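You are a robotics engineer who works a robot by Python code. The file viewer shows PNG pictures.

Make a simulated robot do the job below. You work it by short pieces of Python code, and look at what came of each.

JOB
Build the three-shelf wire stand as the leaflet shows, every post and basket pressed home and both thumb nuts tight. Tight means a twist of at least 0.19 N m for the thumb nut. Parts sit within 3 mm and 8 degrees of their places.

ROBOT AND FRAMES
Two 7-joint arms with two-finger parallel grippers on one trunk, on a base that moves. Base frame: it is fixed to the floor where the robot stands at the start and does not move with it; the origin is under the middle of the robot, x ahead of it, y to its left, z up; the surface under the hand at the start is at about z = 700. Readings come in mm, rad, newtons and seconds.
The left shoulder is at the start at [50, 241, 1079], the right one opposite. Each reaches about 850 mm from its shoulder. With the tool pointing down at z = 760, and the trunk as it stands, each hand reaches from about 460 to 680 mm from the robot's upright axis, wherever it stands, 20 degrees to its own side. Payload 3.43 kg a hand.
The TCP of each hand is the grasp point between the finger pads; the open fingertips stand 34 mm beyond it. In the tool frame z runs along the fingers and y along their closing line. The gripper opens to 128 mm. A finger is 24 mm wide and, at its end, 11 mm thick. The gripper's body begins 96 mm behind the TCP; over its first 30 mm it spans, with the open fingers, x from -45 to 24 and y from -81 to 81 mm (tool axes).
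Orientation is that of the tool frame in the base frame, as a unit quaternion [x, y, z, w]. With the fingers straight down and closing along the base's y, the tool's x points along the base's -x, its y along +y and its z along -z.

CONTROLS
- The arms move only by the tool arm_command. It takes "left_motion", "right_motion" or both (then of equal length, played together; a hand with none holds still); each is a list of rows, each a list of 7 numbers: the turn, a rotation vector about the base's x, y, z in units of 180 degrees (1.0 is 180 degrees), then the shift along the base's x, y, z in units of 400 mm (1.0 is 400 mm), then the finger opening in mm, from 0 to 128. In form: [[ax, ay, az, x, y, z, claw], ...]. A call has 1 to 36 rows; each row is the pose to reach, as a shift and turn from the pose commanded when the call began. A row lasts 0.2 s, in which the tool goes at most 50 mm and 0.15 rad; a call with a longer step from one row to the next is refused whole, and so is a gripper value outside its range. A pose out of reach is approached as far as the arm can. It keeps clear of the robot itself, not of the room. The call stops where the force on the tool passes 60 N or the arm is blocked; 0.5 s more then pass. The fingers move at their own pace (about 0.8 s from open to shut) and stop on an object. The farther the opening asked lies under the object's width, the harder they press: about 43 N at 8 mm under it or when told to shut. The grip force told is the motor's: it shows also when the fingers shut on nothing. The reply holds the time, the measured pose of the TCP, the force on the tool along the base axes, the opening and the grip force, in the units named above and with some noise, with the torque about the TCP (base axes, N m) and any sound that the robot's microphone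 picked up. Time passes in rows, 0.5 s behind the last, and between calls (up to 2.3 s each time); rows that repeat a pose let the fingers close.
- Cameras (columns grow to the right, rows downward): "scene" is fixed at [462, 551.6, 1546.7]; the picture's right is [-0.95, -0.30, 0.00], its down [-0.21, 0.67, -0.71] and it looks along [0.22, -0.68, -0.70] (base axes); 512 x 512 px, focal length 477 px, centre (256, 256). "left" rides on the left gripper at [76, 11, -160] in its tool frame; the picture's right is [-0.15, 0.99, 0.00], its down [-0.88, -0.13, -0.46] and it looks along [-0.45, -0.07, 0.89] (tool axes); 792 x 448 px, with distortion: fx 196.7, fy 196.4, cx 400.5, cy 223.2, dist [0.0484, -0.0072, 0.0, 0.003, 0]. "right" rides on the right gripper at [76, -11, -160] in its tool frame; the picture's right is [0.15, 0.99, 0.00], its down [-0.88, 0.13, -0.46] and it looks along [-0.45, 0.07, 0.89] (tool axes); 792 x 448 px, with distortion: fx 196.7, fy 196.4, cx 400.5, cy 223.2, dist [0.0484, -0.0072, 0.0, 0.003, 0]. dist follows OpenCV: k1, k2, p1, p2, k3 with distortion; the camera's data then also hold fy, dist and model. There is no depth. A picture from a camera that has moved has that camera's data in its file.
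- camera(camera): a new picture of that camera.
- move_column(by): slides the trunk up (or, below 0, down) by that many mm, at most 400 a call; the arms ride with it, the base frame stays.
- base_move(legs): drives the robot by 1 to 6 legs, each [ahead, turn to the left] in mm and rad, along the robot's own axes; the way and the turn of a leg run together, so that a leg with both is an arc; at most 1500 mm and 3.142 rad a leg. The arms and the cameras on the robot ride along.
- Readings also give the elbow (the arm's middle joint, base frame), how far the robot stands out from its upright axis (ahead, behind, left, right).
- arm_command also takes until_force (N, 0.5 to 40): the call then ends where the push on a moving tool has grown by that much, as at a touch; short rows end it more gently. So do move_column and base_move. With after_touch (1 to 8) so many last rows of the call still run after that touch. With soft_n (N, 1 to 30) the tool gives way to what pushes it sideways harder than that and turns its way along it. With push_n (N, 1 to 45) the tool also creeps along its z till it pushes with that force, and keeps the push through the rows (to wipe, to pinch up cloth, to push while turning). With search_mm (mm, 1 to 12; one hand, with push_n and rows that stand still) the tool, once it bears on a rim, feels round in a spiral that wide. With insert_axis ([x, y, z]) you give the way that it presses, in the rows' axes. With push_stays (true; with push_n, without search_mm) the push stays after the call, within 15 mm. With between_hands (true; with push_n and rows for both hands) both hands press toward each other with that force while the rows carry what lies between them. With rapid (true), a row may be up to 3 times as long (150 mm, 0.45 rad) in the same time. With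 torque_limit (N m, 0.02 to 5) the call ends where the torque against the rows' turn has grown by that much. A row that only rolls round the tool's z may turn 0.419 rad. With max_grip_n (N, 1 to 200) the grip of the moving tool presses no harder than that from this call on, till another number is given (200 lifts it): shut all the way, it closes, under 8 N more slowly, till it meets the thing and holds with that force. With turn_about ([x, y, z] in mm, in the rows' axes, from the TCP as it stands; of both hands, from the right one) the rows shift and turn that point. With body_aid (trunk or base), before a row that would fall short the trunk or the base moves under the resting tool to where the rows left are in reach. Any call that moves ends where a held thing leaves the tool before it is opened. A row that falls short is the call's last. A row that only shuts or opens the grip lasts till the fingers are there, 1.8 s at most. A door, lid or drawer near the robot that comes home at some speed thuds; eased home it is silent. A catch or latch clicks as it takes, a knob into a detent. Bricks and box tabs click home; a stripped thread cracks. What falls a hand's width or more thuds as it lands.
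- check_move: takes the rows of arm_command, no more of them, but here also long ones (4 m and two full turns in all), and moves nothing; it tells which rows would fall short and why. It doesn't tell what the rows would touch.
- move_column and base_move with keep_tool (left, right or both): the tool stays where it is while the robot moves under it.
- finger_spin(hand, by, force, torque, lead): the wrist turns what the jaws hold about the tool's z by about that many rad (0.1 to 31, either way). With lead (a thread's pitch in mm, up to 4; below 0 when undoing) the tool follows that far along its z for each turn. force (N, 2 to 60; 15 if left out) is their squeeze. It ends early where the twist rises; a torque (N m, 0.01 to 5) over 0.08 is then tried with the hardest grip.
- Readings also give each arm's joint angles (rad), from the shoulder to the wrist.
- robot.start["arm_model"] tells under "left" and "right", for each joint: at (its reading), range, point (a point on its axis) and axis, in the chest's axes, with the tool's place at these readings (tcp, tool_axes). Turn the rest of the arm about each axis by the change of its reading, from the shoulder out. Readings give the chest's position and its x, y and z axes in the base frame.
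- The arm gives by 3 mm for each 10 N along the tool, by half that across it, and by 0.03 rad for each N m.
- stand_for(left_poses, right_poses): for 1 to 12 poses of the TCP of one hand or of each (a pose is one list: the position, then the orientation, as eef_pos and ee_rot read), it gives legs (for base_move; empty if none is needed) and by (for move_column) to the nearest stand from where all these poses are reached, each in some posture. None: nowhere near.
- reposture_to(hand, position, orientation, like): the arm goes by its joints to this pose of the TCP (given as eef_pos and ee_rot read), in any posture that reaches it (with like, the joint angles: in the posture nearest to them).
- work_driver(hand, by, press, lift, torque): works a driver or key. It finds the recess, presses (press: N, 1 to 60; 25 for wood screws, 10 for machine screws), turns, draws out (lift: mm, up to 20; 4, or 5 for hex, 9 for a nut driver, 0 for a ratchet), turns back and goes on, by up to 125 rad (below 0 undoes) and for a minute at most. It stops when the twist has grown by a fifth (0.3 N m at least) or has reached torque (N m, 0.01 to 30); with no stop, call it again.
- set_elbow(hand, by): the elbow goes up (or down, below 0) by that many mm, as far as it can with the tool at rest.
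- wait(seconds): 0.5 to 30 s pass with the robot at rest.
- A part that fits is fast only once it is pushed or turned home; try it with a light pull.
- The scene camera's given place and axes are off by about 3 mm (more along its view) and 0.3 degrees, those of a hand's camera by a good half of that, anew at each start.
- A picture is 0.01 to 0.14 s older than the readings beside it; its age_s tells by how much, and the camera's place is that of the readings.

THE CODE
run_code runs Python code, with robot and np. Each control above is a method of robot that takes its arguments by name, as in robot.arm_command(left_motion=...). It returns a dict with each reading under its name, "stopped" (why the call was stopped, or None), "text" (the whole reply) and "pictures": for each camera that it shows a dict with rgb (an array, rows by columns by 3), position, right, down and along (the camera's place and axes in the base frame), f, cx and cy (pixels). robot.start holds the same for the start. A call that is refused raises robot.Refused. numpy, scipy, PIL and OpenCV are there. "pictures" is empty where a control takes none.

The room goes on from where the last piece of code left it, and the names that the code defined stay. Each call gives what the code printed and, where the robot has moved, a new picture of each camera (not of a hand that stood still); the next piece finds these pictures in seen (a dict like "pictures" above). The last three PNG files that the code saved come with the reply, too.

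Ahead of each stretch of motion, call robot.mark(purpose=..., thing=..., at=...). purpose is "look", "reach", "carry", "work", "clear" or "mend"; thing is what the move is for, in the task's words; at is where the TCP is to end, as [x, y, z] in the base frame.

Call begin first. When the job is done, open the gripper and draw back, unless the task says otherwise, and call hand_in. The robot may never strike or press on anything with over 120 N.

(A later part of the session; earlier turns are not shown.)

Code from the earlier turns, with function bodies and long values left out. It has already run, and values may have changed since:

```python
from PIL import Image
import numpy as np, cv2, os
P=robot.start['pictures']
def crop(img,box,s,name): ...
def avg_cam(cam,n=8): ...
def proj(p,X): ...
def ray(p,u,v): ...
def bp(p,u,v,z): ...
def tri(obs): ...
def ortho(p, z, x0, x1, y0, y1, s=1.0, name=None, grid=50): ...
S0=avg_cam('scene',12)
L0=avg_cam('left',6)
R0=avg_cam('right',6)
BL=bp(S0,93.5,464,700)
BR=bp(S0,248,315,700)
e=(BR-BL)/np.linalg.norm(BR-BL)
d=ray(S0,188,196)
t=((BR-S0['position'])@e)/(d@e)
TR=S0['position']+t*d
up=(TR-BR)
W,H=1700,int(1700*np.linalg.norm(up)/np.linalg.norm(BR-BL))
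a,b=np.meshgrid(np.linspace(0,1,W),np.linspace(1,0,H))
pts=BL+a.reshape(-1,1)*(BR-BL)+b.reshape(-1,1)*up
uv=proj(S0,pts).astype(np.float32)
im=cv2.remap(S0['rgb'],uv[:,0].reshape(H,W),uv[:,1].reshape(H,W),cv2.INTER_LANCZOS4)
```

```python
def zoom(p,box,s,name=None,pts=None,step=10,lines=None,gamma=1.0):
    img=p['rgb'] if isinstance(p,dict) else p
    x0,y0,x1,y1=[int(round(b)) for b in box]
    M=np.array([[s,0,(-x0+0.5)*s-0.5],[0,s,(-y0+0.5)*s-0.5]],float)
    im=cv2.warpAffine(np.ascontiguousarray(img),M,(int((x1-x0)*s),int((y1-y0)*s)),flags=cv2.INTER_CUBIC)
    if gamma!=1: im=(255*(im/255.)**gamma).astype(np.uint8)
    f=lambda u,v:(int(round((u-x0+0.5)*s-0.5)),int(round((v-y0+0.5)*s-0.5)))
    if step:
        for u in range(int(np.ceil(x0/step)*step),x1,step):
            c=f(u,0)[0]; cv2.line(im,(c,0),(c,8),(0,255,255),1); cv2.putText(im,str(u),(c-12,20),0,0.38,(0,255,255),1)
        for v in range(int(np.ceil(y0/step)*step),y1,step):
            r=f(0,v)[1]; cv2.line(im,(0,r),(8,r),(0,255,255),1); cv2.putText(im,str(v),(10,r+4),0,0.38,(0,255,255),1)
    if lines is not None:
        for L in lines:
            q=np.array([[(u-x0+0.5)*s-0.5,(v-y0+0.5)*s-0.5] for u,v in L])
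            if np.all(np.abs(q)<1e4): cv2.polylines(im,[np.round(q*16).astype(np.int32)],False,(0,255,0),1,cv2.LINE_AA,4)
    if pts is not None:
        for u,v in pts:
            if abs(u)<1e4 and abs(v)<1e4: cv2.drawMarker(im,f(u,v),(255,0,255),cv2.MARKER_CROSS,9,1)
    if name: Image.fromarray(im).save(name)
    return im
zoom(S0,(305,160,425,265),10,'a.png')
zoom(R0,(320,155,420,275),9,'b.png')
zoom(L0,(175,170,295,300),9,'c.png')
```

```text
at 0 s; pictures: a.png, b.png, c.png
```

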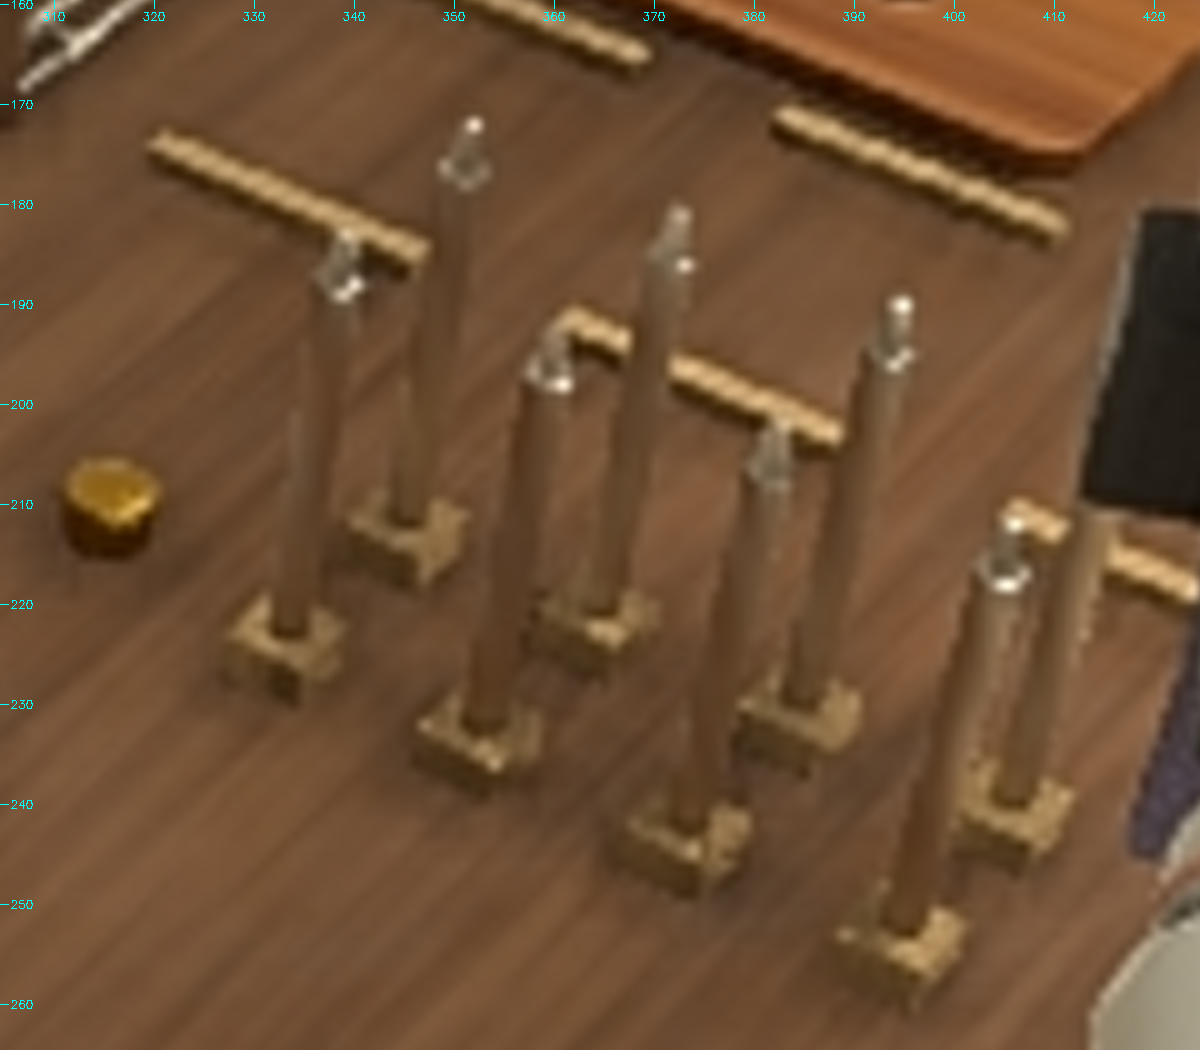

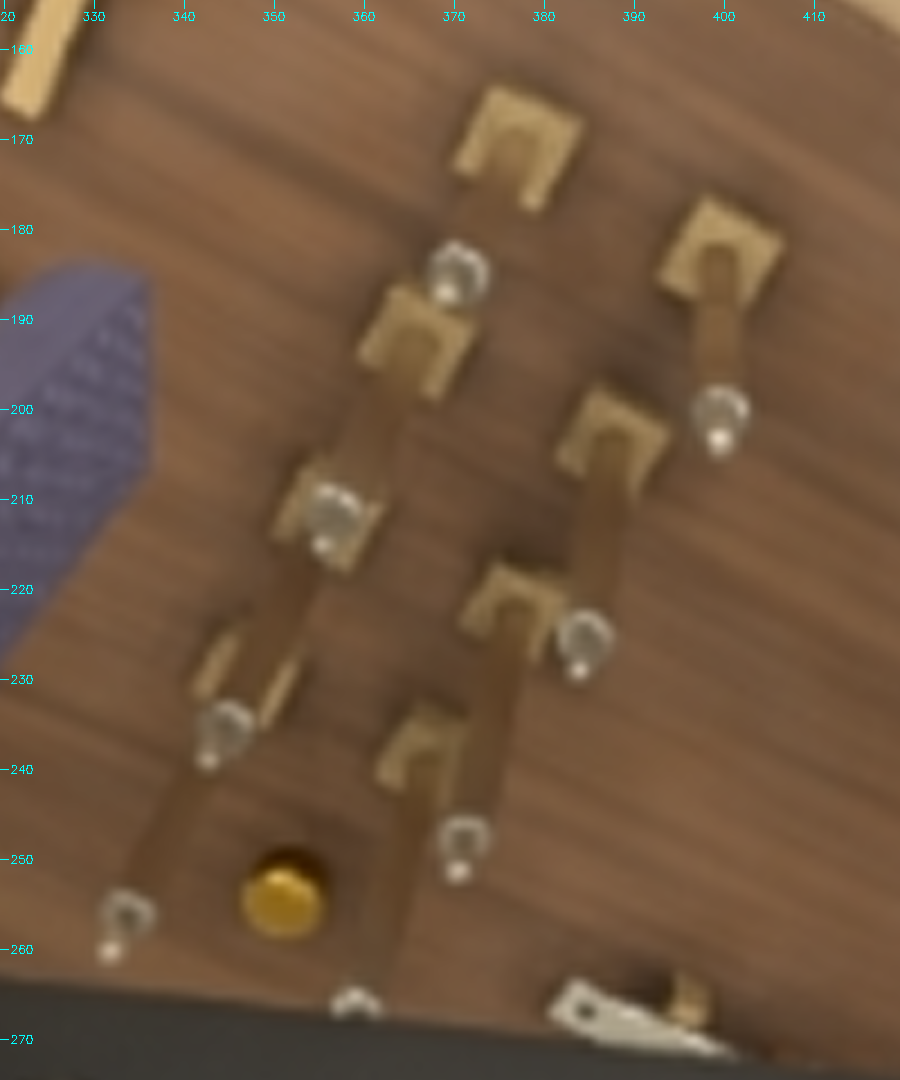

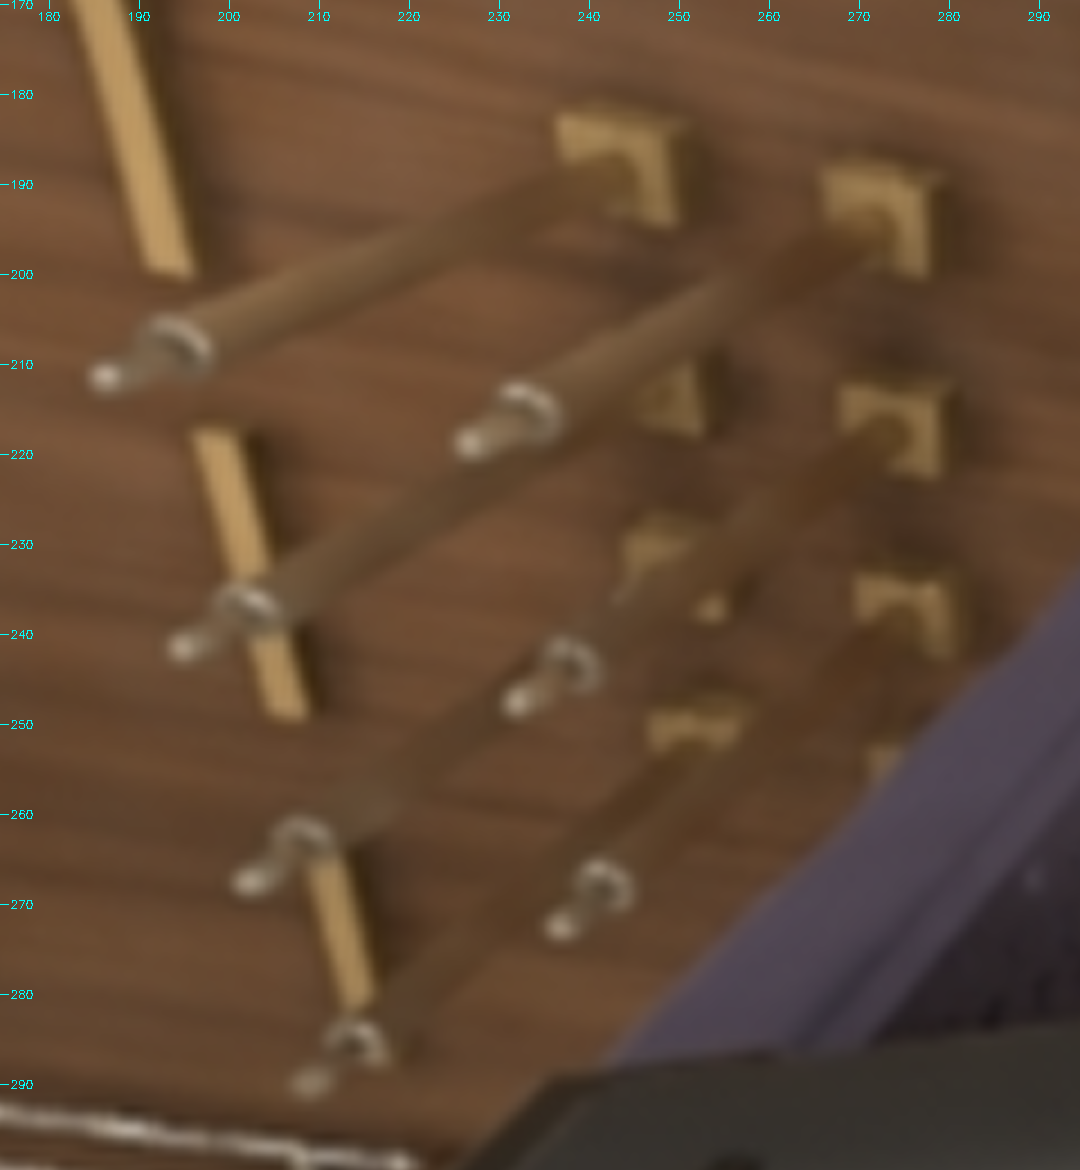

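```python
np.set_printoptions(precision=1,suppress=True,linewidth=160)
th=np.radians(-21.0); N_=np.array([np.cos(th),np.sin(th),0]); U_=np.array([-np.sin(th),np.cos(th),0])
def nu(X): X=np.asarray(X); return np.array([X@N_,X@U_,X[2]])
def xy(n,u,z): return n*N_+u*U_+np.array([0,0,z])
tips={'A1':[(S0,406,211.5),(R0,399.5,203.3),(L0,226.8,218.7)],
'A2':[(S0,382.3,202),(R0,384,229),(L0,232,247.5)],
'A3':[(S0,360.2,192.5),(R0,370.5,251.2),(L0,236.8,272.5)],
'B1':[(R0,369.2,186.7),(L0,186.3,211.4)],
'B2':[(S0,394.8,190),(R0,355.5,215),(L0,194.8,241.5)],
'B3':[(S0,372.6,181),(R0,342.7,238.8),(L0,202.2,267.4)],
'B4':[(S0,352,172.1),(R0,331.8,260),(L0,209,290)]}
for k,o in tips.items():
    X,e=tri(o); print(k,X,nu(X),e)
sh={'A1':[(S0,405,216.5),(R0,399.6,200.3),(L0,233,215.3)],'B2':[(S0,393.8,194.5),(R0,356.7,211.8),(L0,202,237.3)],'A4':[(S0,338.5,187.3),(R0,359.2,267)]}
for k,o in sh.items():
    X,e=tri(o); print('sh',k,X,nu(X),e)
bl={'A1':[(S0,394.8,252.5),(R0,399.6,183),(L0,271.8,194)],'B1':[(S0,406,239.7),(R0,377.2,171),(L0,243.3,188.5)],'A2':[(S0,373.4,242),(R0,387.6,203.8),(L0,273.4,217.3)]}
for k,o in bl.items():
    X,e=tri(o); print('block',k,X,nu(X),e)
print('nut',tri([(S0,315.7,208.7),(R0,351.2,254.8)]))
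for uv in [(233.8,238),(285.5,196.5),(252,180.8)]:
    X=bp(S0,*uv,704); print('foot',X,nu(X))
print('knee R',tri([(R0,487,107),(L0,370,92)]))
print('knee L',tri([(R0,560,120),(L0,455,76)]))
print('table corner',nu(bp(R0,169,3,700)),nu(bp(L0,5,102,700)),nu(bp(L0,627,238,700)),nu(bp(R0,160,268,700)))
print('back edge',nu(bp(S0,200,192,700)),nu(bp(S0,270,146,700)), 'front',nu(bp(S0,258,510,700)),nu(bp(S0,410,290,700)))
print('legs',nu(bp(L0,267,129,0)),nu(bp(L0,490,182,0)),nu(bp(L0,211,87,0)),nu(bp(L0,542,163,0)))
zoom(S0,(270,250,370,350),10,'a.png')
zoom(L0,(345,185,445,285),10,'b.png')
zoom(S0,(160,335,290,465),8,'c.png')
```

```text
A1 [ 393.2 -367.2  845.5] [ 498.7 -201.9  845.5] [array([-0.7,  1.1]), array([0.4, 0.3]), array([-2.9, -0. ])]
A2 [ 449.5 -389.2  844.4] [ 559.1 -202.2  844.4] [array([-0.5,  0.8]), array([0.3, 0. ]), array([-1.9,  0.3])]
A3 [ 505.2 -410.8  844. ] [ 618.8 -202.4  844. ] [array([-0.5,  0.8]), array([0.3, 0.1]), array([-1.9,  0.3])]
B1 [ 373.2 -424.5  839.3] [ 500.6 -262.6  839.3] [array([-0.1,  0.6]), array([-0.1, -0.6])]
B2 [ 427.  -443.9  845.5] [ 557.8 -261.4  845.5] [array([-0.8,  0.8]), array([ 0.5, -0. ]), array([-2.8,  0.1])]
B3 [ 483.3 -466.9  844.1] [ 618.5 -262.7  844.1] [array([-0.6,  0.8]), array([0.4, 0.1]), array([-2.4,  0.3])]
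B4 [ 538.8 -488.2  844.2] [ 677.9 -262.7  844.2] [array([-0.7,  1.1]), array([0.4, 0.2]), array([-2.8,  0.5])]
sh A1 [ 392.8 -367.   831.6] [ 498.2 -201.9  831.6] [array([-0.8,  0.9]), array([0.5, 0.3]), array([-2.6, -0.4])]
sh B2 [ 426.8 -444.3  831.5] [ 557.7 -261.9  831.5] [array([-0.9,  0.8]), array([ 0.5, -0. ]), array([-2.8,  0.1])]
sh A4 [ 559.6 -434.1  832.5] [ 678.  -204.7  832.5] [array([0.1, 0.2]), array([-0.2,  0.3])]
block A1 [ 392.7 -367.5  715.4] [ 498.3 -202.4  715.4] [array([-0.7,  0.5]), array([0.4, 0.2]), array([-1.5, -0.5])]
block B1 [ 371.4 -422.2  717.1] [ 498.  -261.   717.1] [array([-1.1,  0.4]), array([0.6, 0. ]), array([-2. , -0.6])]
block A2 [ 448.8 -389.6  715.7] [ 558.6 -202.8  715.7] [array([-0.6,  0.5]), array([0.4, 0.2]), array([-1.4, -0.2])]
nut (array([ 616.8, -475.1,  718.6]), [array([0.1, 0.2]), array([-0.1,  0.2])])
foot [ 797.8 -309.7  704. ] [855.8  -3.2 704. ]
foot [ 715.2 -522.2  704. ] [ 854.9 -231.2  704. ]
foot [ 831.1 -565.9  704. ] [ 978.7 -230.5  704. ]
knee R (array([ 198.9, -130.7,  464.2]), [array([-1. ,  2.5]), array([-0.4, -2.9])])
knee L (array([200.1, 114.7, 444.9]), [array([-0.8,  1.3]), array([ 0.1, -1.6])])
table corner [ 429.2 -681.2  700. ] [ 429.6 -669.7  700. ] [432.2 668.3 700. ] [1070.6 -687.   700. ]
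back edge [1066.1  -96.3  700. ] [1058.7 -423.6  700. ] front [396.7 471.6 700. ] [ 415.8 -128.3  700. ]
legs [ 481.4 -612.     0. ] [486.2 632.6   0. ] [ 358.5 -844.5    0. ] [329.2 861.6   0. ]
at 0 s; pictures: a.png, b.png, c.png
```

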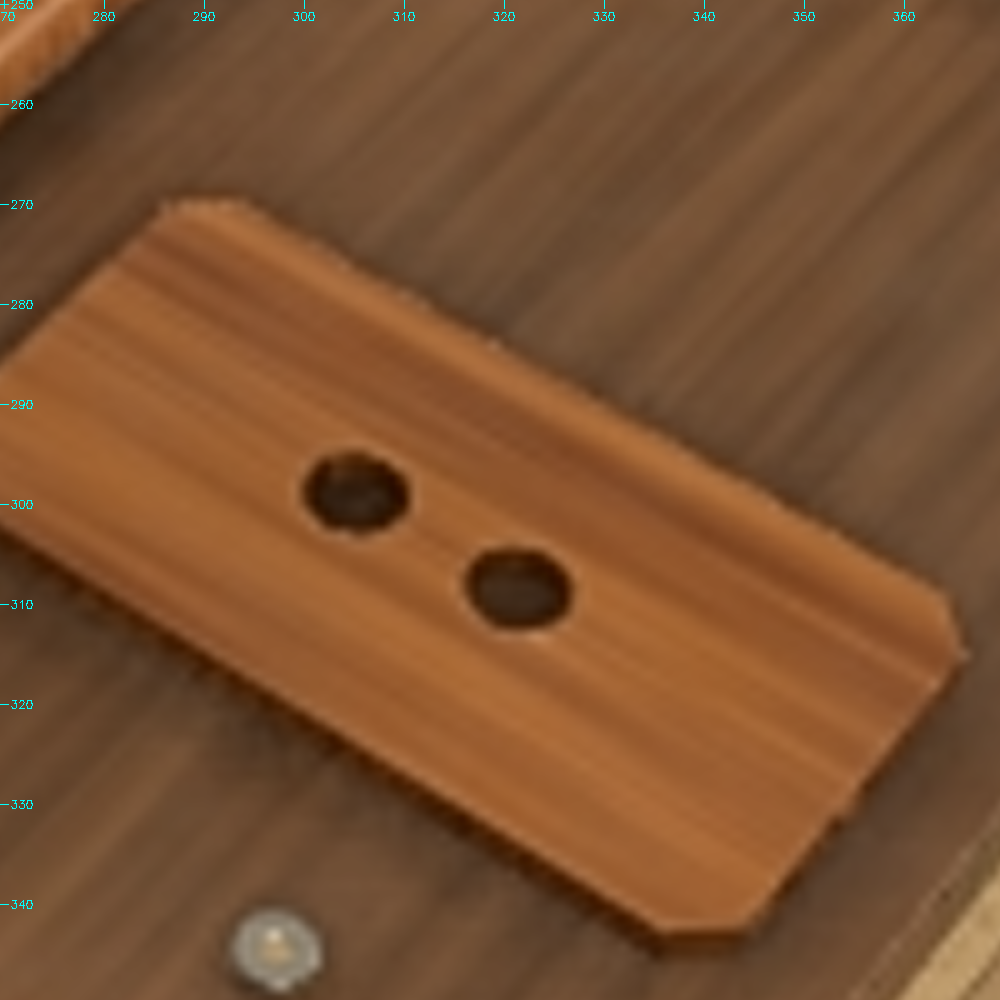

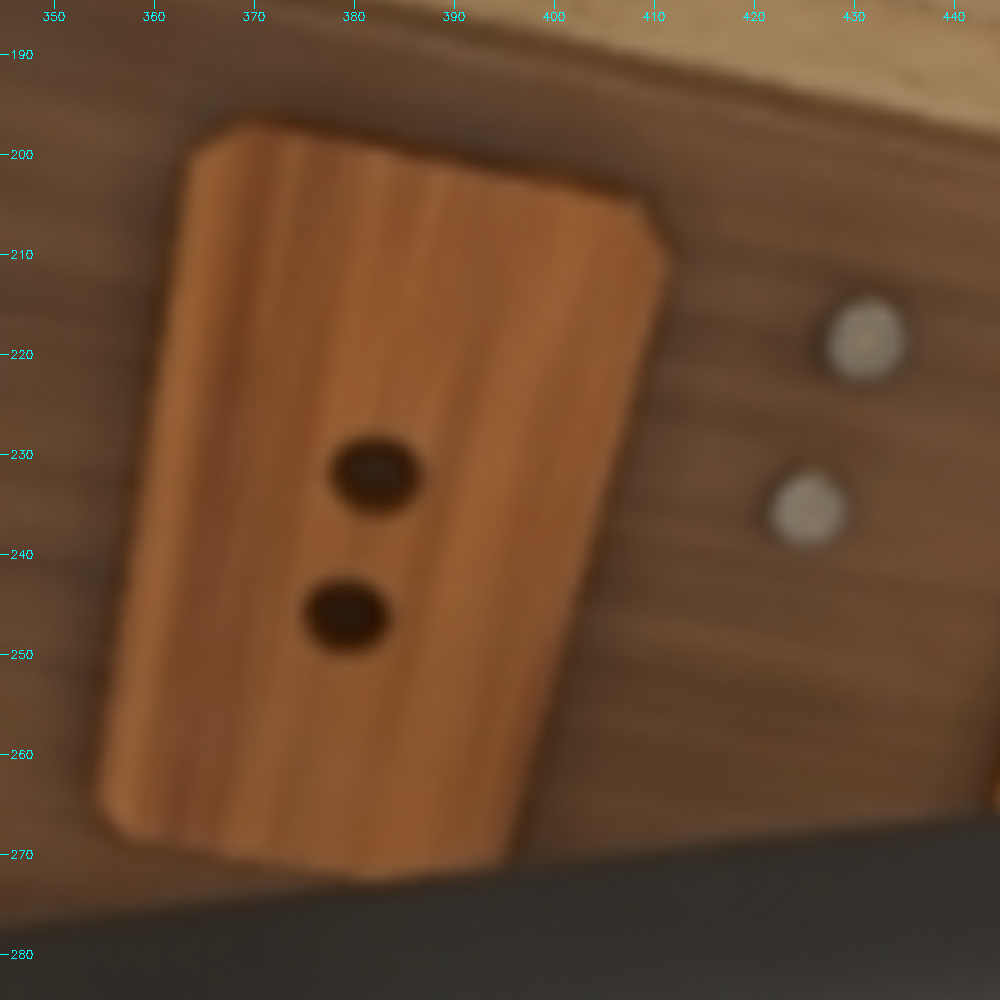

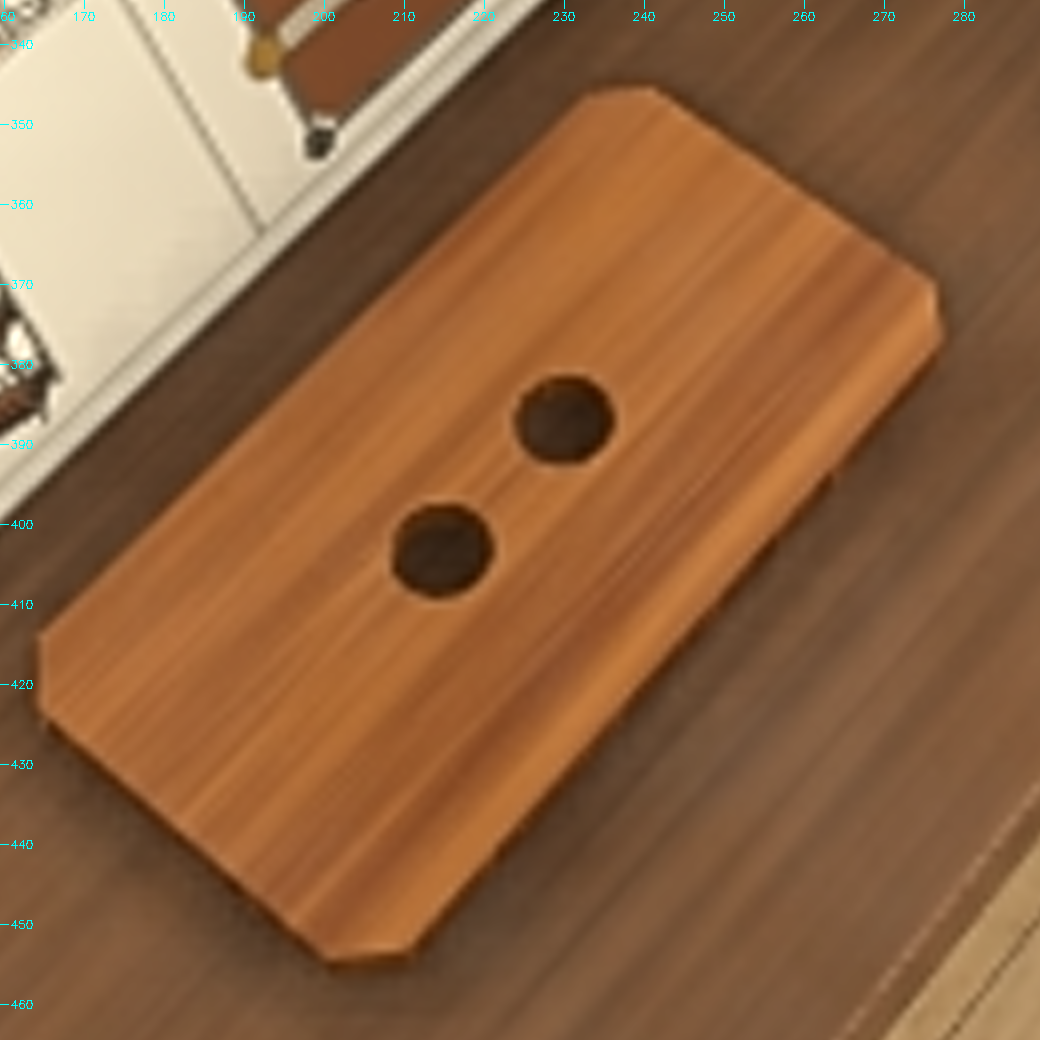

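```python
from scipy.spatial.transform import Rotation as Rot
st=robot.start
def toolcam(p,pos,q):
    R=Rot.from_quat(q).as_matrix(); c=dict(p)
    c['position']=R.T@(p['position']-np.array(pos))
    for k in ('right','down','along'): c[k]=R.T@p[k]
    return c
r=robot.camera(camera='left'); print(r['text'])
TL=toolcam(L0,st['left_eef_pos'],st['left_ee_rot']); TRr=toolcam(R0,st['right_eef_pos'],st['right_ee_rot'])
with np.printoptions(precision=4): print([TL[k] for k in ('position','right','down','along')])
def plane_img(p,O,ex,ey,w,h,s):
    a,b=np.meshgrid(np.arange(0,w,1/s),np.arange(0,h,1/s))
    pts=np.array(O)+a.reshape(-1,1)*np.array(ex)+b.reshape(-1,1)*np.array(ey)
    uv=proj(p,pts).astype(np.float32)
    return cv2.remap(np.ascontiguousarray(p['rgb']),uv[:,0].reshape(a.shape),uv[:,1].reshape(a.shape),cv2.INTER_CUBIC)
ims=[]
for c in (TL,TRr):
  for y in (-64,64):
    im=plane_img(c,[-30,y,-70],[1,0,0],[0,0,1],60,120,6)
    im=(255*(im/255.)**0.7).astype(np.uint8)
    for x in (-12,0,12): cv2.line(im,((x+30)*6,0),((x+30)*6,720),(0,255,0),1)
    for z in (-34,0,34): cv2.line(im,(0,(z+70)*6),(360,(z+70)*6),(0,255,0),1)
    ims.append(im)
Image.fromarray(np.hstack(ims)).save('a.png')
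print(tri([(S0,305.3,298.8),(L0,379.3,246.3)]),tri([(S0,321.5,308.5),(L0,382.3,232.2)]))
ortho(S0,709,560,760,-10,250,4,'b.png',grid=20)
zoom(L0,(220,170,620,320),3.5,'c.png',step=20)
```

```text
taken
[array([  75.7202,   10.0486, -159.7   ]), array([-0.1442,  0.9895, -0.0001]), array([-0.8811, -0.1284, -0.4552]), array([-0.4504, -0.0655,  0.8904])]
(array([ 568.7, -151.6,  717.9]), [array([0.1, 0.2]), array([-0.1,  0.1])]) (array([ 528. , -135.8,  717.5]), [array([0., 0.]), array([0., 0.])])
at 0 s; pictures: a.png, b.png, c.png
```

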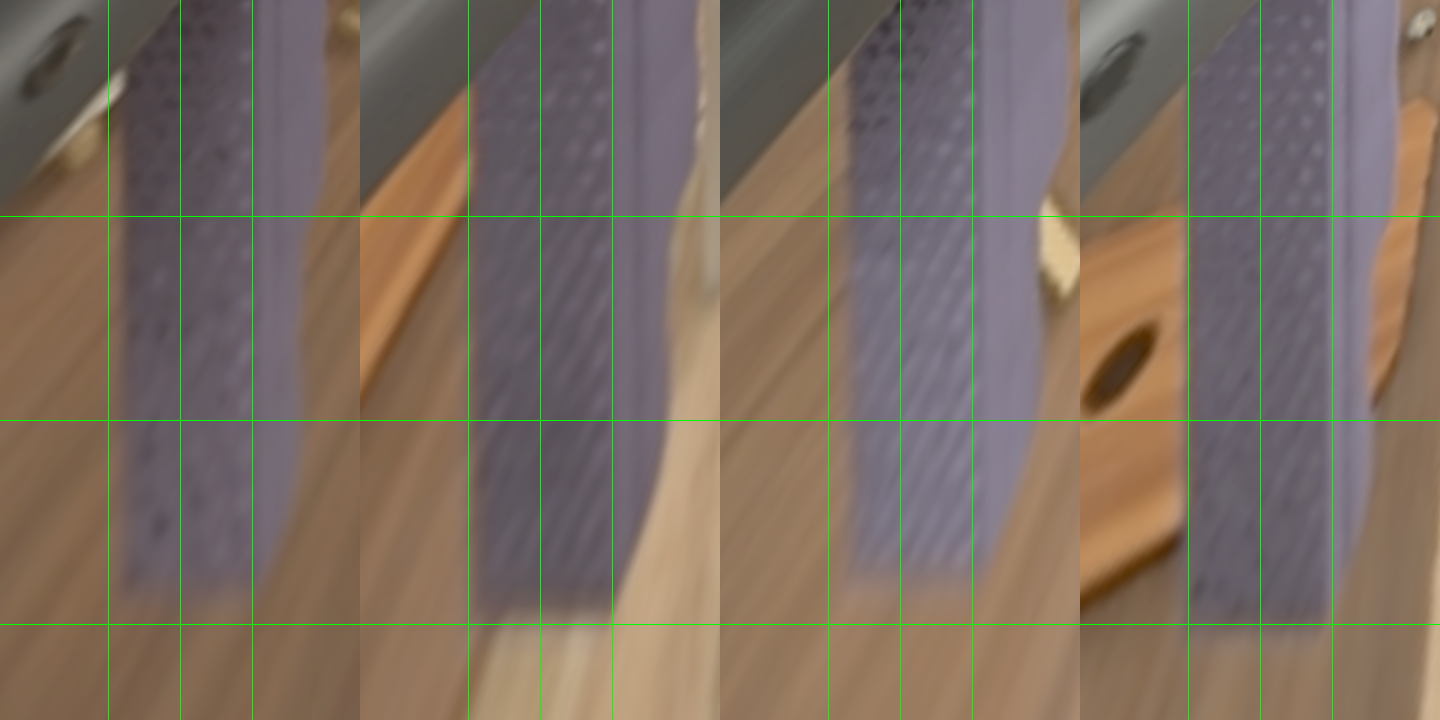

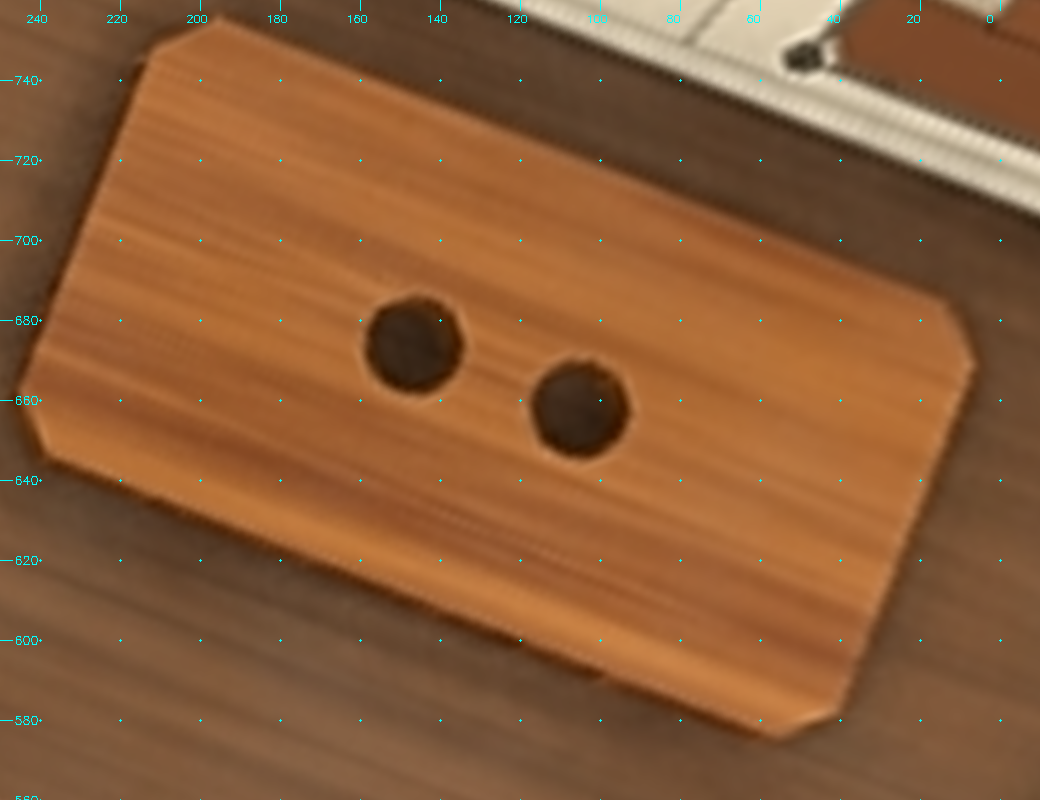

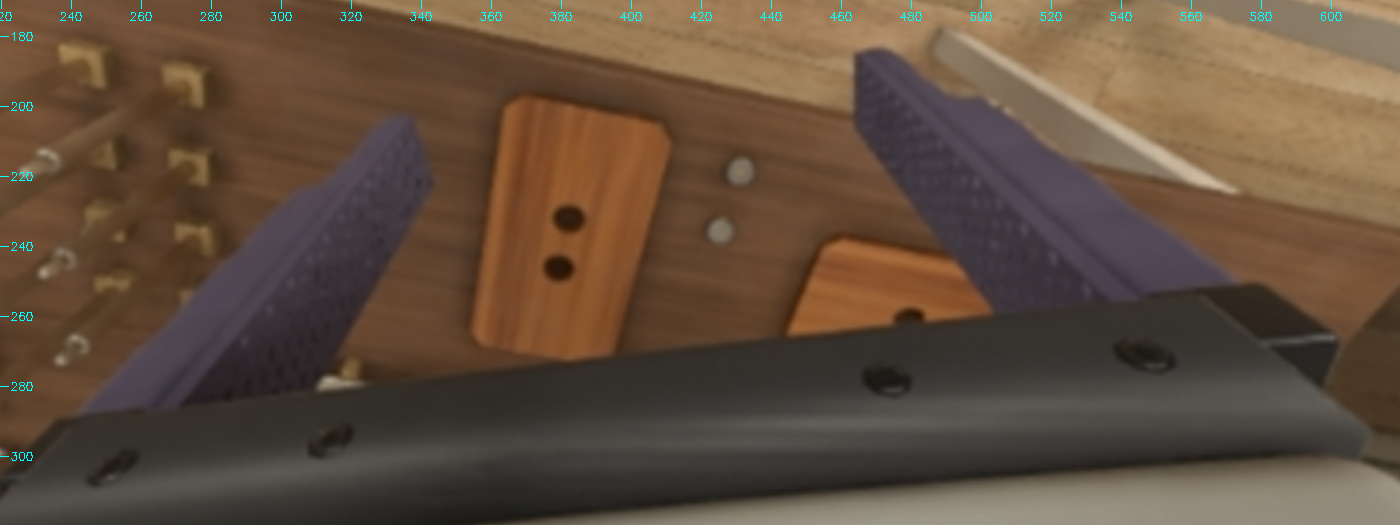

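```python
def Rtool(yaw_deg=0,tilt_deg=0,roll_deg=0):
    # yaw 0: fingers down, closing along table u, camera on the robot's side; tilt>0: fingers point forward (away from camera side)
    R0_=Rot.from_quat([0,1,0,0])
    return Rot.from_euler('z',th+np.radians(yaw_deg))*Rot.from_euler('y',-np.radians(tilt_deg))*Rot.from_euler('x',np.radians(roll_deg))*R0_
def pose(n,u,z,*a): return list(map(float,xy(n,u,z)))+list(map(float,Rtool(*a).as_quat()))
for n in (800,855,900,930,980,1030):
    try:
        r=robot.stand_for(right_poses=[pose(n,-117,760)])
        print(n,r['text'])
    except Exception as e: print(n,e)
ps=np.array([robot.camera(camera='left')['pictures']['left']['position'] for i in range(6)])
with np.printoptions(precision=2): print(ps)
print(proj(S0,[[200,115,445],[0,115,700],[100,115,700],[150,115,700]]))
zoom(R0,(420,0,792,200),3.5,'a.png',step=20,gamma=0.8)
zoom(S0,(380,280,512,512),4,'b.png',step=20,gamma=0.8)
```

```text
800 legs: [[225.0, 0.0]]
by: 0.0
855 legs: [[0.0, 0.244], [309.2, 0.0], [0.0, -0.244]]
by: 0.0
900 legs: [[225.0, 0.0], [0.0, 0.524]]
by: 0.0
930 legs: [[225.0, 0.0], [0.0, 0.524]]
by: -100.0
980 legs: [[0.0, -0.983], [270.4, 0.0], [0.0, 2.03]]
by: -100.0
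1030 legs: [[0.0, -0.983], [270.4, 0.0], [0.0, 2.03]]
by: -100.0
[[ 291.5  -54.5 1148.3]
 [ 291.5  -54.5 1148.3]
 [ 291.5  -54.5 1148.3]
 [ 291.5  -54.5 1148.3]
 [ 291.5  -54.5 1148.3]
 [ 291.5  -54.5 1148.3]]
[[435.9 514.3]
 [601.4 503.1]
 [536.3 484. ]
 [505.  474.8]]
at 0 s; pictures: scene, a.png, b.png
```

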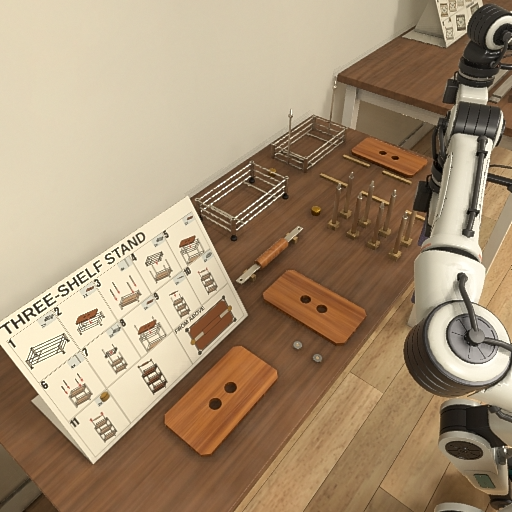

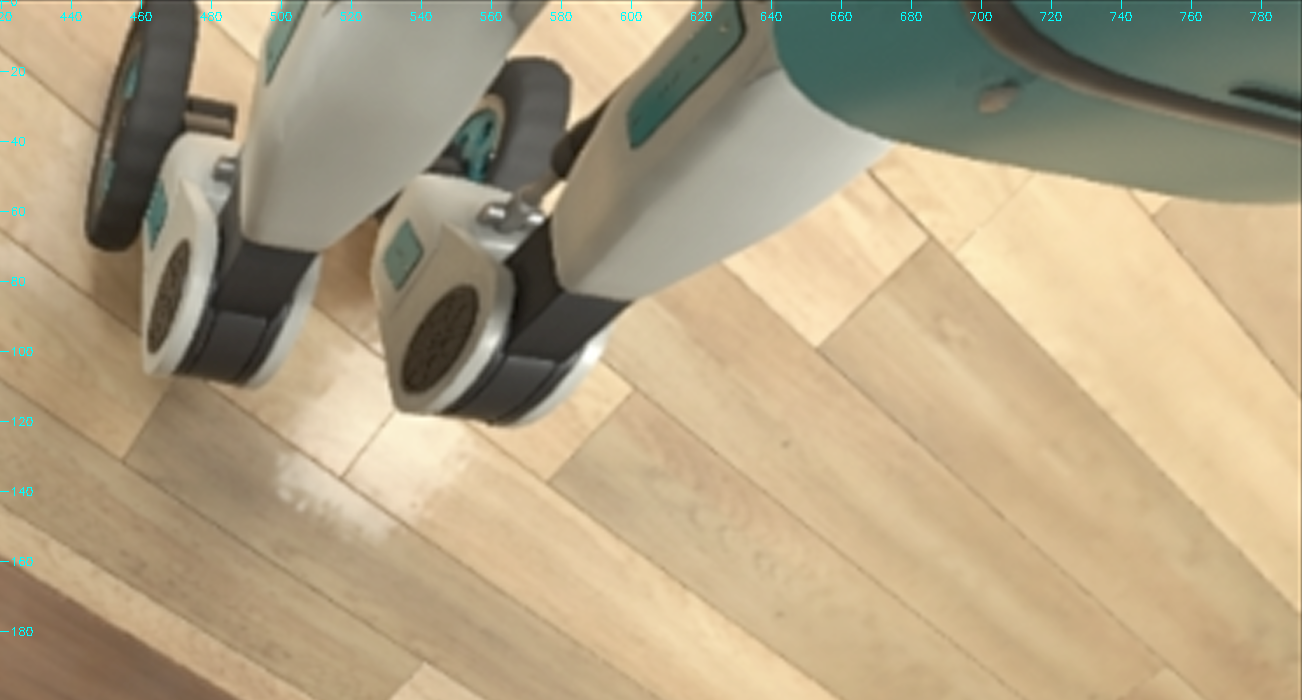

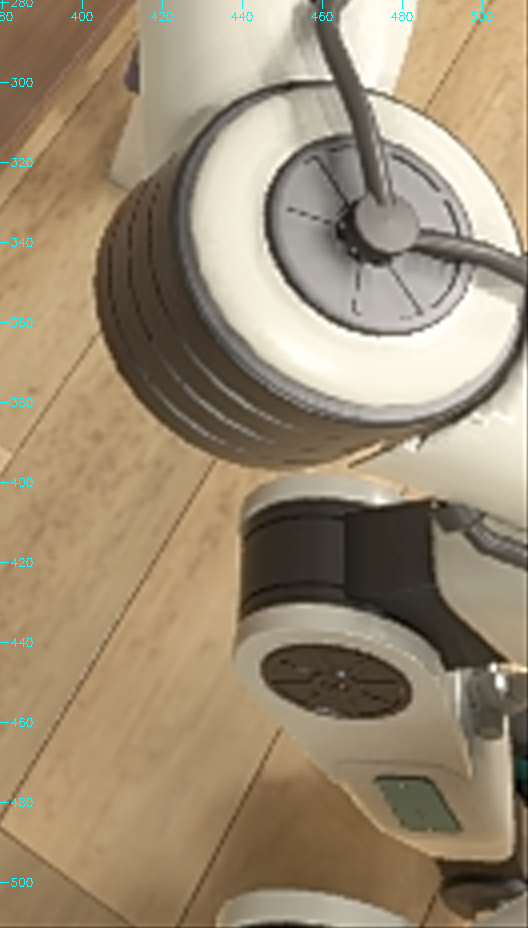

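```python
from scipy.optimize import least_squares
AM=robot.start['arm_model']
def fk(hand,q):
    m=AM[hand]; R=np.eye(3); t=np.zeros(3); pts=[]
    for i in range(7):
        p=np.array(m['point'][i]); a=np.array(m['axis'][i]); a=a/np.linalg.norm(a)
        pts.append(R@p+t)
        Ri=Rot.from_rotvec(a*(q[i]-m['at'][i])).as_matrix()
        t=t+R@(p-Ri@p); R=R@Ri
    return R@np.array(m['tcp'])+t, R@np.array(m['tool_axes']).T, np.array(pts)
def ik_all(hand,p,R,n=8,seed=0,q0=None):
    m=AM[hand]; rg=np.array(m['range']); rs=np.random.RandomState(seed); out=[]
    mid=rg.mean(1); half=(rg[:,1]-rg[:,0])/2
    for k in range(n):
        s=np.clip(q0,rg[:,0]+1e-3,rg[:,1]-1e-3) if (k==0 and q0 is not None) else mid+half*rs.uniform(-.8,.8,7)
        def f(q):
            pp,RR,_=fk(hand,q)
            mg=np.minimum(q-rg[:,0],rg[:,1]-q)
            return np.r_[(pp-p),200*Rot.from_matrix(RR@R.T).as_rotvec(),0.6*np.maximum(0,0.7-mg)**2]
        o=least_squares(f,s,bounds=(rg[:,0],rg[:,1]),max_nfev=60)
        if np.linalg.norm(o.fun[:6])<1: out.append((float(np.minimum(o.x-rg[:,0],rg[:,1]-o.x).min()),o.x))
    out.sort(key=lambda a:-a[0]); return out
def rel(stand,n,u,z,Rw):
    # stand=(n,u,heading deg from table normal,chest z)
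    h=th+np.radians(stand[2]); Rb=Rot.from_euler('z',h).as_matrix()
    return Rb.T@(xy(n,u,z)-xy(stand[0],stand[1],stand[3])), Rb.T@Rw.as_matrix()
import time
def test(hand,stand,L,n=4):
    for (a,b,z,yaw,tilt) in L:
        p,R=rel(stand,a,b,z,Rtool(yaw,tilt)); s=ik_all(hand,p,R,n)
        if s:
            e=fk(hand,s[0][1])[2][3]; h=th+np.radians(stand[2]); ew=nu(Rot.from_euler('z',h).apply(e)+xy(stand[0],stand[1],stand[3]))
            print(hand,(a,b,z,yaw,tilt),'rel',p,'margin %.2f'%s[0][0],s[0][1],'elbow',ew.round())
        else: print(hand,(a,b,z,yaw,tilt),'rel',p,'NO')
t0=time.time()
L=[(498,-202,810,0,0),(678,-262,810,0,0),(478,514,880,0,0),(602,514,880,0,0),(478,286,880,0,0),(478,514,1060,0,0),(602,286,1060,0,0)]
test('right',(130,270,25,1078),L)
test('left',(150,-130,0,1078),L)
print(time.time()-t0)
```

```text
right (498, -202, 810, 0, 0) rel [ 134.  -583.3 -268. ] margin 0.47 [1.6 0.3 1.7 2.  1.6 1.5 1.2] elbow [ 588.   83. 1081.]
right (678, -262, 810, 0, 0) rel [ 271.8 -713.8 -268. ] margin 0.28 [2.5 0.9 2.3 1.2 0.1 0.9 2.4] elbow [ 498.  -94. 1219.]
right (478, 514, 880, 0, 0) rel [ 418.5   74.1 -198. ] margin 0.39 [ 1.8 -0.  -1.7  1.4 -1.3  1.5 -1.3] elbow [ 543.  221. 1140.]
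right (602, 514, 880, 0, 0) rel [ 530.9   21.7 -198. ] margin 0.41 [ 1.7  0.  -1.7  1.  -1.4  1.6 -1.7] elbow [ 549.  218. 1118.]
right (478, 286, 880, 0, 0) rel [ 322.2 -132.6 -198. ] margin 0.25 [ 2.   0.7 -1.9  2.3 -1.3  1.3 -1.2] elbow [ 562.    5. 1181.]
right (478, 514, 1060, 0, 0) rel [418.5  74.1 -18. ] margin 0.32 [ 2.3 -0.1 -1.8  1.2 -0.8  1.6 -1.5] elbow [ 474.  214. 1272.]
right (602, 286, 1060, 0, 0) rel [ 434.5 -185.   -18. ] margin 0.37 [ 2.4  0.6 -2.   1.6 -0.9  1.6 -1.8] elbow [ 515.   -0. 1265.]
left (498, -202, 810, 0, 0) rel [ 348.  -72. -268.] margin 0.42 [ 1.6  0.  -1.7  1.7 -1.6  1.5 -1.5] elbow [ 510.   97. 1073.]
left (678, -262, 810, 0, 0) rel [ 528. -132. -268.] NO
left (478, 514, 880, 0, 0) rel [ 328.  644. -198.] margin 0.38 [1.6 0.3 1.5 1.4 1.5 1.6 1.5] elbow [ 492.  214. 1099.]
left (602, 514, 880, 0, 0) rel [ 452.  644. -198.] margin 0.27 [2.1 0.5 2.3 0.9 0.6 1.3 2.1] elbow [ 440.  272. 1192.]
left (478, 286, 880, 0, 0) rel [ 328.  416. -198.] margin 0.11 [ 2.6 -0.   2.5  2.1  0.6  0.7  2.1] elbow [ 371.  113. 1337.]
left (478, 514, 1060, 0, 0) rel [328. 644. -18.] margin 0.39 [2.3 0.3 1.6 1.1 0.8 1.6 1.7] elbow [ 420.  220. 1268.]
left (602, 286, 1060, 0, 0) rel [452. 416. -18.] margin 0.24 [ 2.5 -0.2  2.3  1.4  0.6  1.4  2.3] elbow [ 389.   75. 1322.]
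15.948286533355713
at 0 s; pictures: none, as the robot has not moved
```

```python
import json,pickle
ST={}   # latest readings
LOG=[]
def upd(r):
    for k,v in r.items():
        if k not in ('pictures','text'): ST[k]=v
    LOG.append(r); return r
upd(robot.start)
def P_(h): return np.array(ST[h+'_eef_pos'],float)
def R_(h): return Rot.from_quat(ST[h+'_ee_rot'])
def ang(R):
    # yaw, tilt, roll in the convention of Rtool
    M=Rot.from_euler('z',-th)*R*Rot.from_quat([0,1,0,0]).inv()
    a=M.as_euler('ZYX',degrees=True); return np.array([a[0],-a[1],a[2]])
def base_nu():
    x,y,h=ST['robot x, y, heading']; c=nu([x,y,0]); return np.array([c[0],c[1],np.degrees(h-th)])
def show(r=None,hands=('left','right')):
    if r is not None and r.get('stopped'): print('STOPPED:',r['stopped'])
    if r is not None:
        known=('time','left_','right_','trunk','robot x','stands','chest')
        for l in r['text'].split('\n'):
            if not l.startswith(known): print('  >',l)
    with np.printoptions(precision=2):
        for h in hands:
            print(h,'nu',nu(P_(h)),'ang',ang(R_(h)),'F',nu(ST[h+'_wrist_force']),'T',nu(ST[h+'_torque']),'w',ST[h+'_gripper_width'],'gf',ST[h+'_gripper_force'],'\n    q',np.array(ST[h+'_joint angles']),'elbow',nu(ST[h+'_elbow']).round())
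        print('t',ST['time'],'base',base_nu(),'chest',nu(ST['chest position']))
def legs_to(n,u,hd,back=False):
    b=base_nu(); d=np.array([n,u])-b[:2]; L=np.linalg.norm(d); a=np.degrees(np.arctan2(d[1],d[0]))
    if back: a+=180; L=-L
    w=lambda x:(x+180)%360-180
    return [[0.0,float(np.radians(w(a-b[2])))],[float(L),0.0],[0.0,float(np.radians(w(hd-a)))]]
legs=legs_to(160,255,27); print(legs)
robot.mark(purpose='reach',thing='base basket',at=list(map(float,xy(855,-117,770))))
r=upd(robot.base_move(legs=legs)); print(r['text']); show(r)
```

```text
[[0.0, 0.6515766685335528], [302.4400133322413, 0.0], [0.0, -0.5398569134138929]]
time: 5.5
left_eef_pos: [605.8, 159.8, 989.4]
left_ee_rot: [-0.058, 0.998, 0.0, 0.0]
left_wrist_force: [-0.3, -0.7, -0.6]
left_torque: [-0.02, 0.03, 0.01]
left_gripper_width: 128.2
left_gripper_force: 0.1
left_joint angles: [1.71, -0.007, -1.25, 1.55, 1.71, -1.892, 1.602]
left_elbow: [564.3, 440.5, 1127.4]
right_eef_pos: [617.4, -151.9, 1014.2]
right_ee_rot: [-0.056, 0.998, 0.0, 0.0]
right_wrist_force: [1.3, 0.6, -0.3]
right_torque: [-0.01, -0.02, 0.0]
right_gripper_width: 128.0
right_gripper_force: 0.0
right_joint angles: [-0.089, 2.007, 0.417, 1.995, -1.045, 1.656, -2.581]
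right_elbow: [374.6, -327.2, 1213.2]
trunk travel left (down, up): [-250.0, 151.0]
robot x, y, heading: [231.7, 179.1, 0.115]
stands out: [420.0, 280.0, 297.0, 591.0]
chest position: [234.7, 181.1, 1078.1]
chest axes: [[0.9934, 0.1143, 0.0001], [-0.1143, 0.9934, 0.0001], [-0.0001, -0.0001, 1.0]]
left nu [508.3  366.29 989.4 ] ang [27.65 -0.    0.  ] F [-0.03 -0.76 -0.6 ] T [-0.03  0.02  0.01] w 128.2 gf 0.1 
    q [ 1.71 -0.01 -1.25  1.55  1.71 -1.89  1.6 ] elbow [ 369.  613. 1127.]
right nu [ 630.83   79.45 1014.2 ] ang [27.42 -0.    0.  ] F [ 1.    1.03 -0.3 ] T [-0.   -0.02  0.  ] w 128.0 gf 0.0 
    q [-0.09  2.01  0.42  2.   -1.04  1.66 -2.58] elbow [ 467. -171. 1213.]
t 5.5 base [152.13 250.24  27.59] chest [ 154.21  253.18 1078.1 ]
at 6 s; pictures: scene, right, left
```

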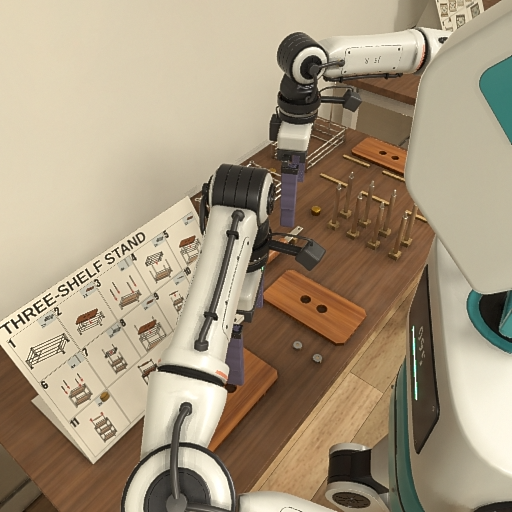

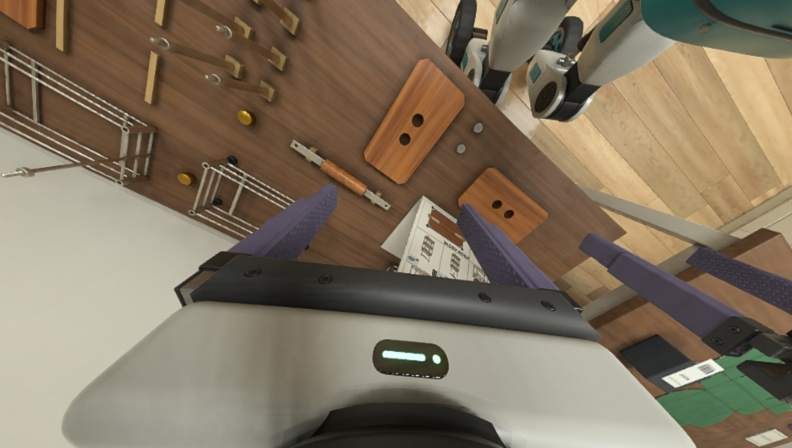

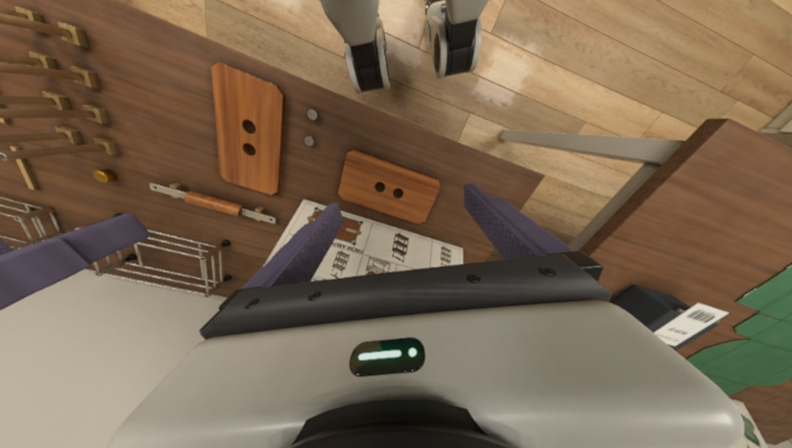

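```python
L1=avg_cam('left',6); R1=avg_cam('right',6)
with np.printoptions(precision=4):
    for h,ps in (('left',(L0,L1)),('right',(R0,R1))):
        for p,s in zip(ps,(robot.start,ST)):
            c=toolcam(p,s[h+'_eef_pos'],s[h+'_ee_rot']); print(h,c['position'],c['right'],c['along'])
    print(seen['left']['position'],L1['position'],seen['right']['position'],R1['position'])
zoom(R1,(0,0,330,240),4.5,'a.png',step=20)
zoom(R1,(270,40,570,300),4.5,'b.png',step=20)
zoom(L1,(130,40,480,300),4,'c.png',step=20)
```

```text
left [  75.7202   10.0486 -159.7   ] [-0.1442  0.9895 -0.0001] [-0.4504 -0.0655  0.8904]
left [  74.2915    9.5704 -160.7   ] [-0.1478  0.989  -0.0013] [-0.4498 -0.066   0.8907]
right [  76.3  -10.3 -159.4] [0.1446 0.9895 0.0012] [-0.451   0.0648  0.8902]
right [  76.1803  -10.745  -158.8   ] [0.1468 0.9892 0.0013] [-0.4524  0.0659  0.8894]
[ 530.9  160.7 1150.1] [ 530.9  160.7 1150.1] [ 542.9 -171.1 1173. ] [ 542.9 -171.1 1173. ]
at 6 s; pictures: a.png, b.png, c.png
```

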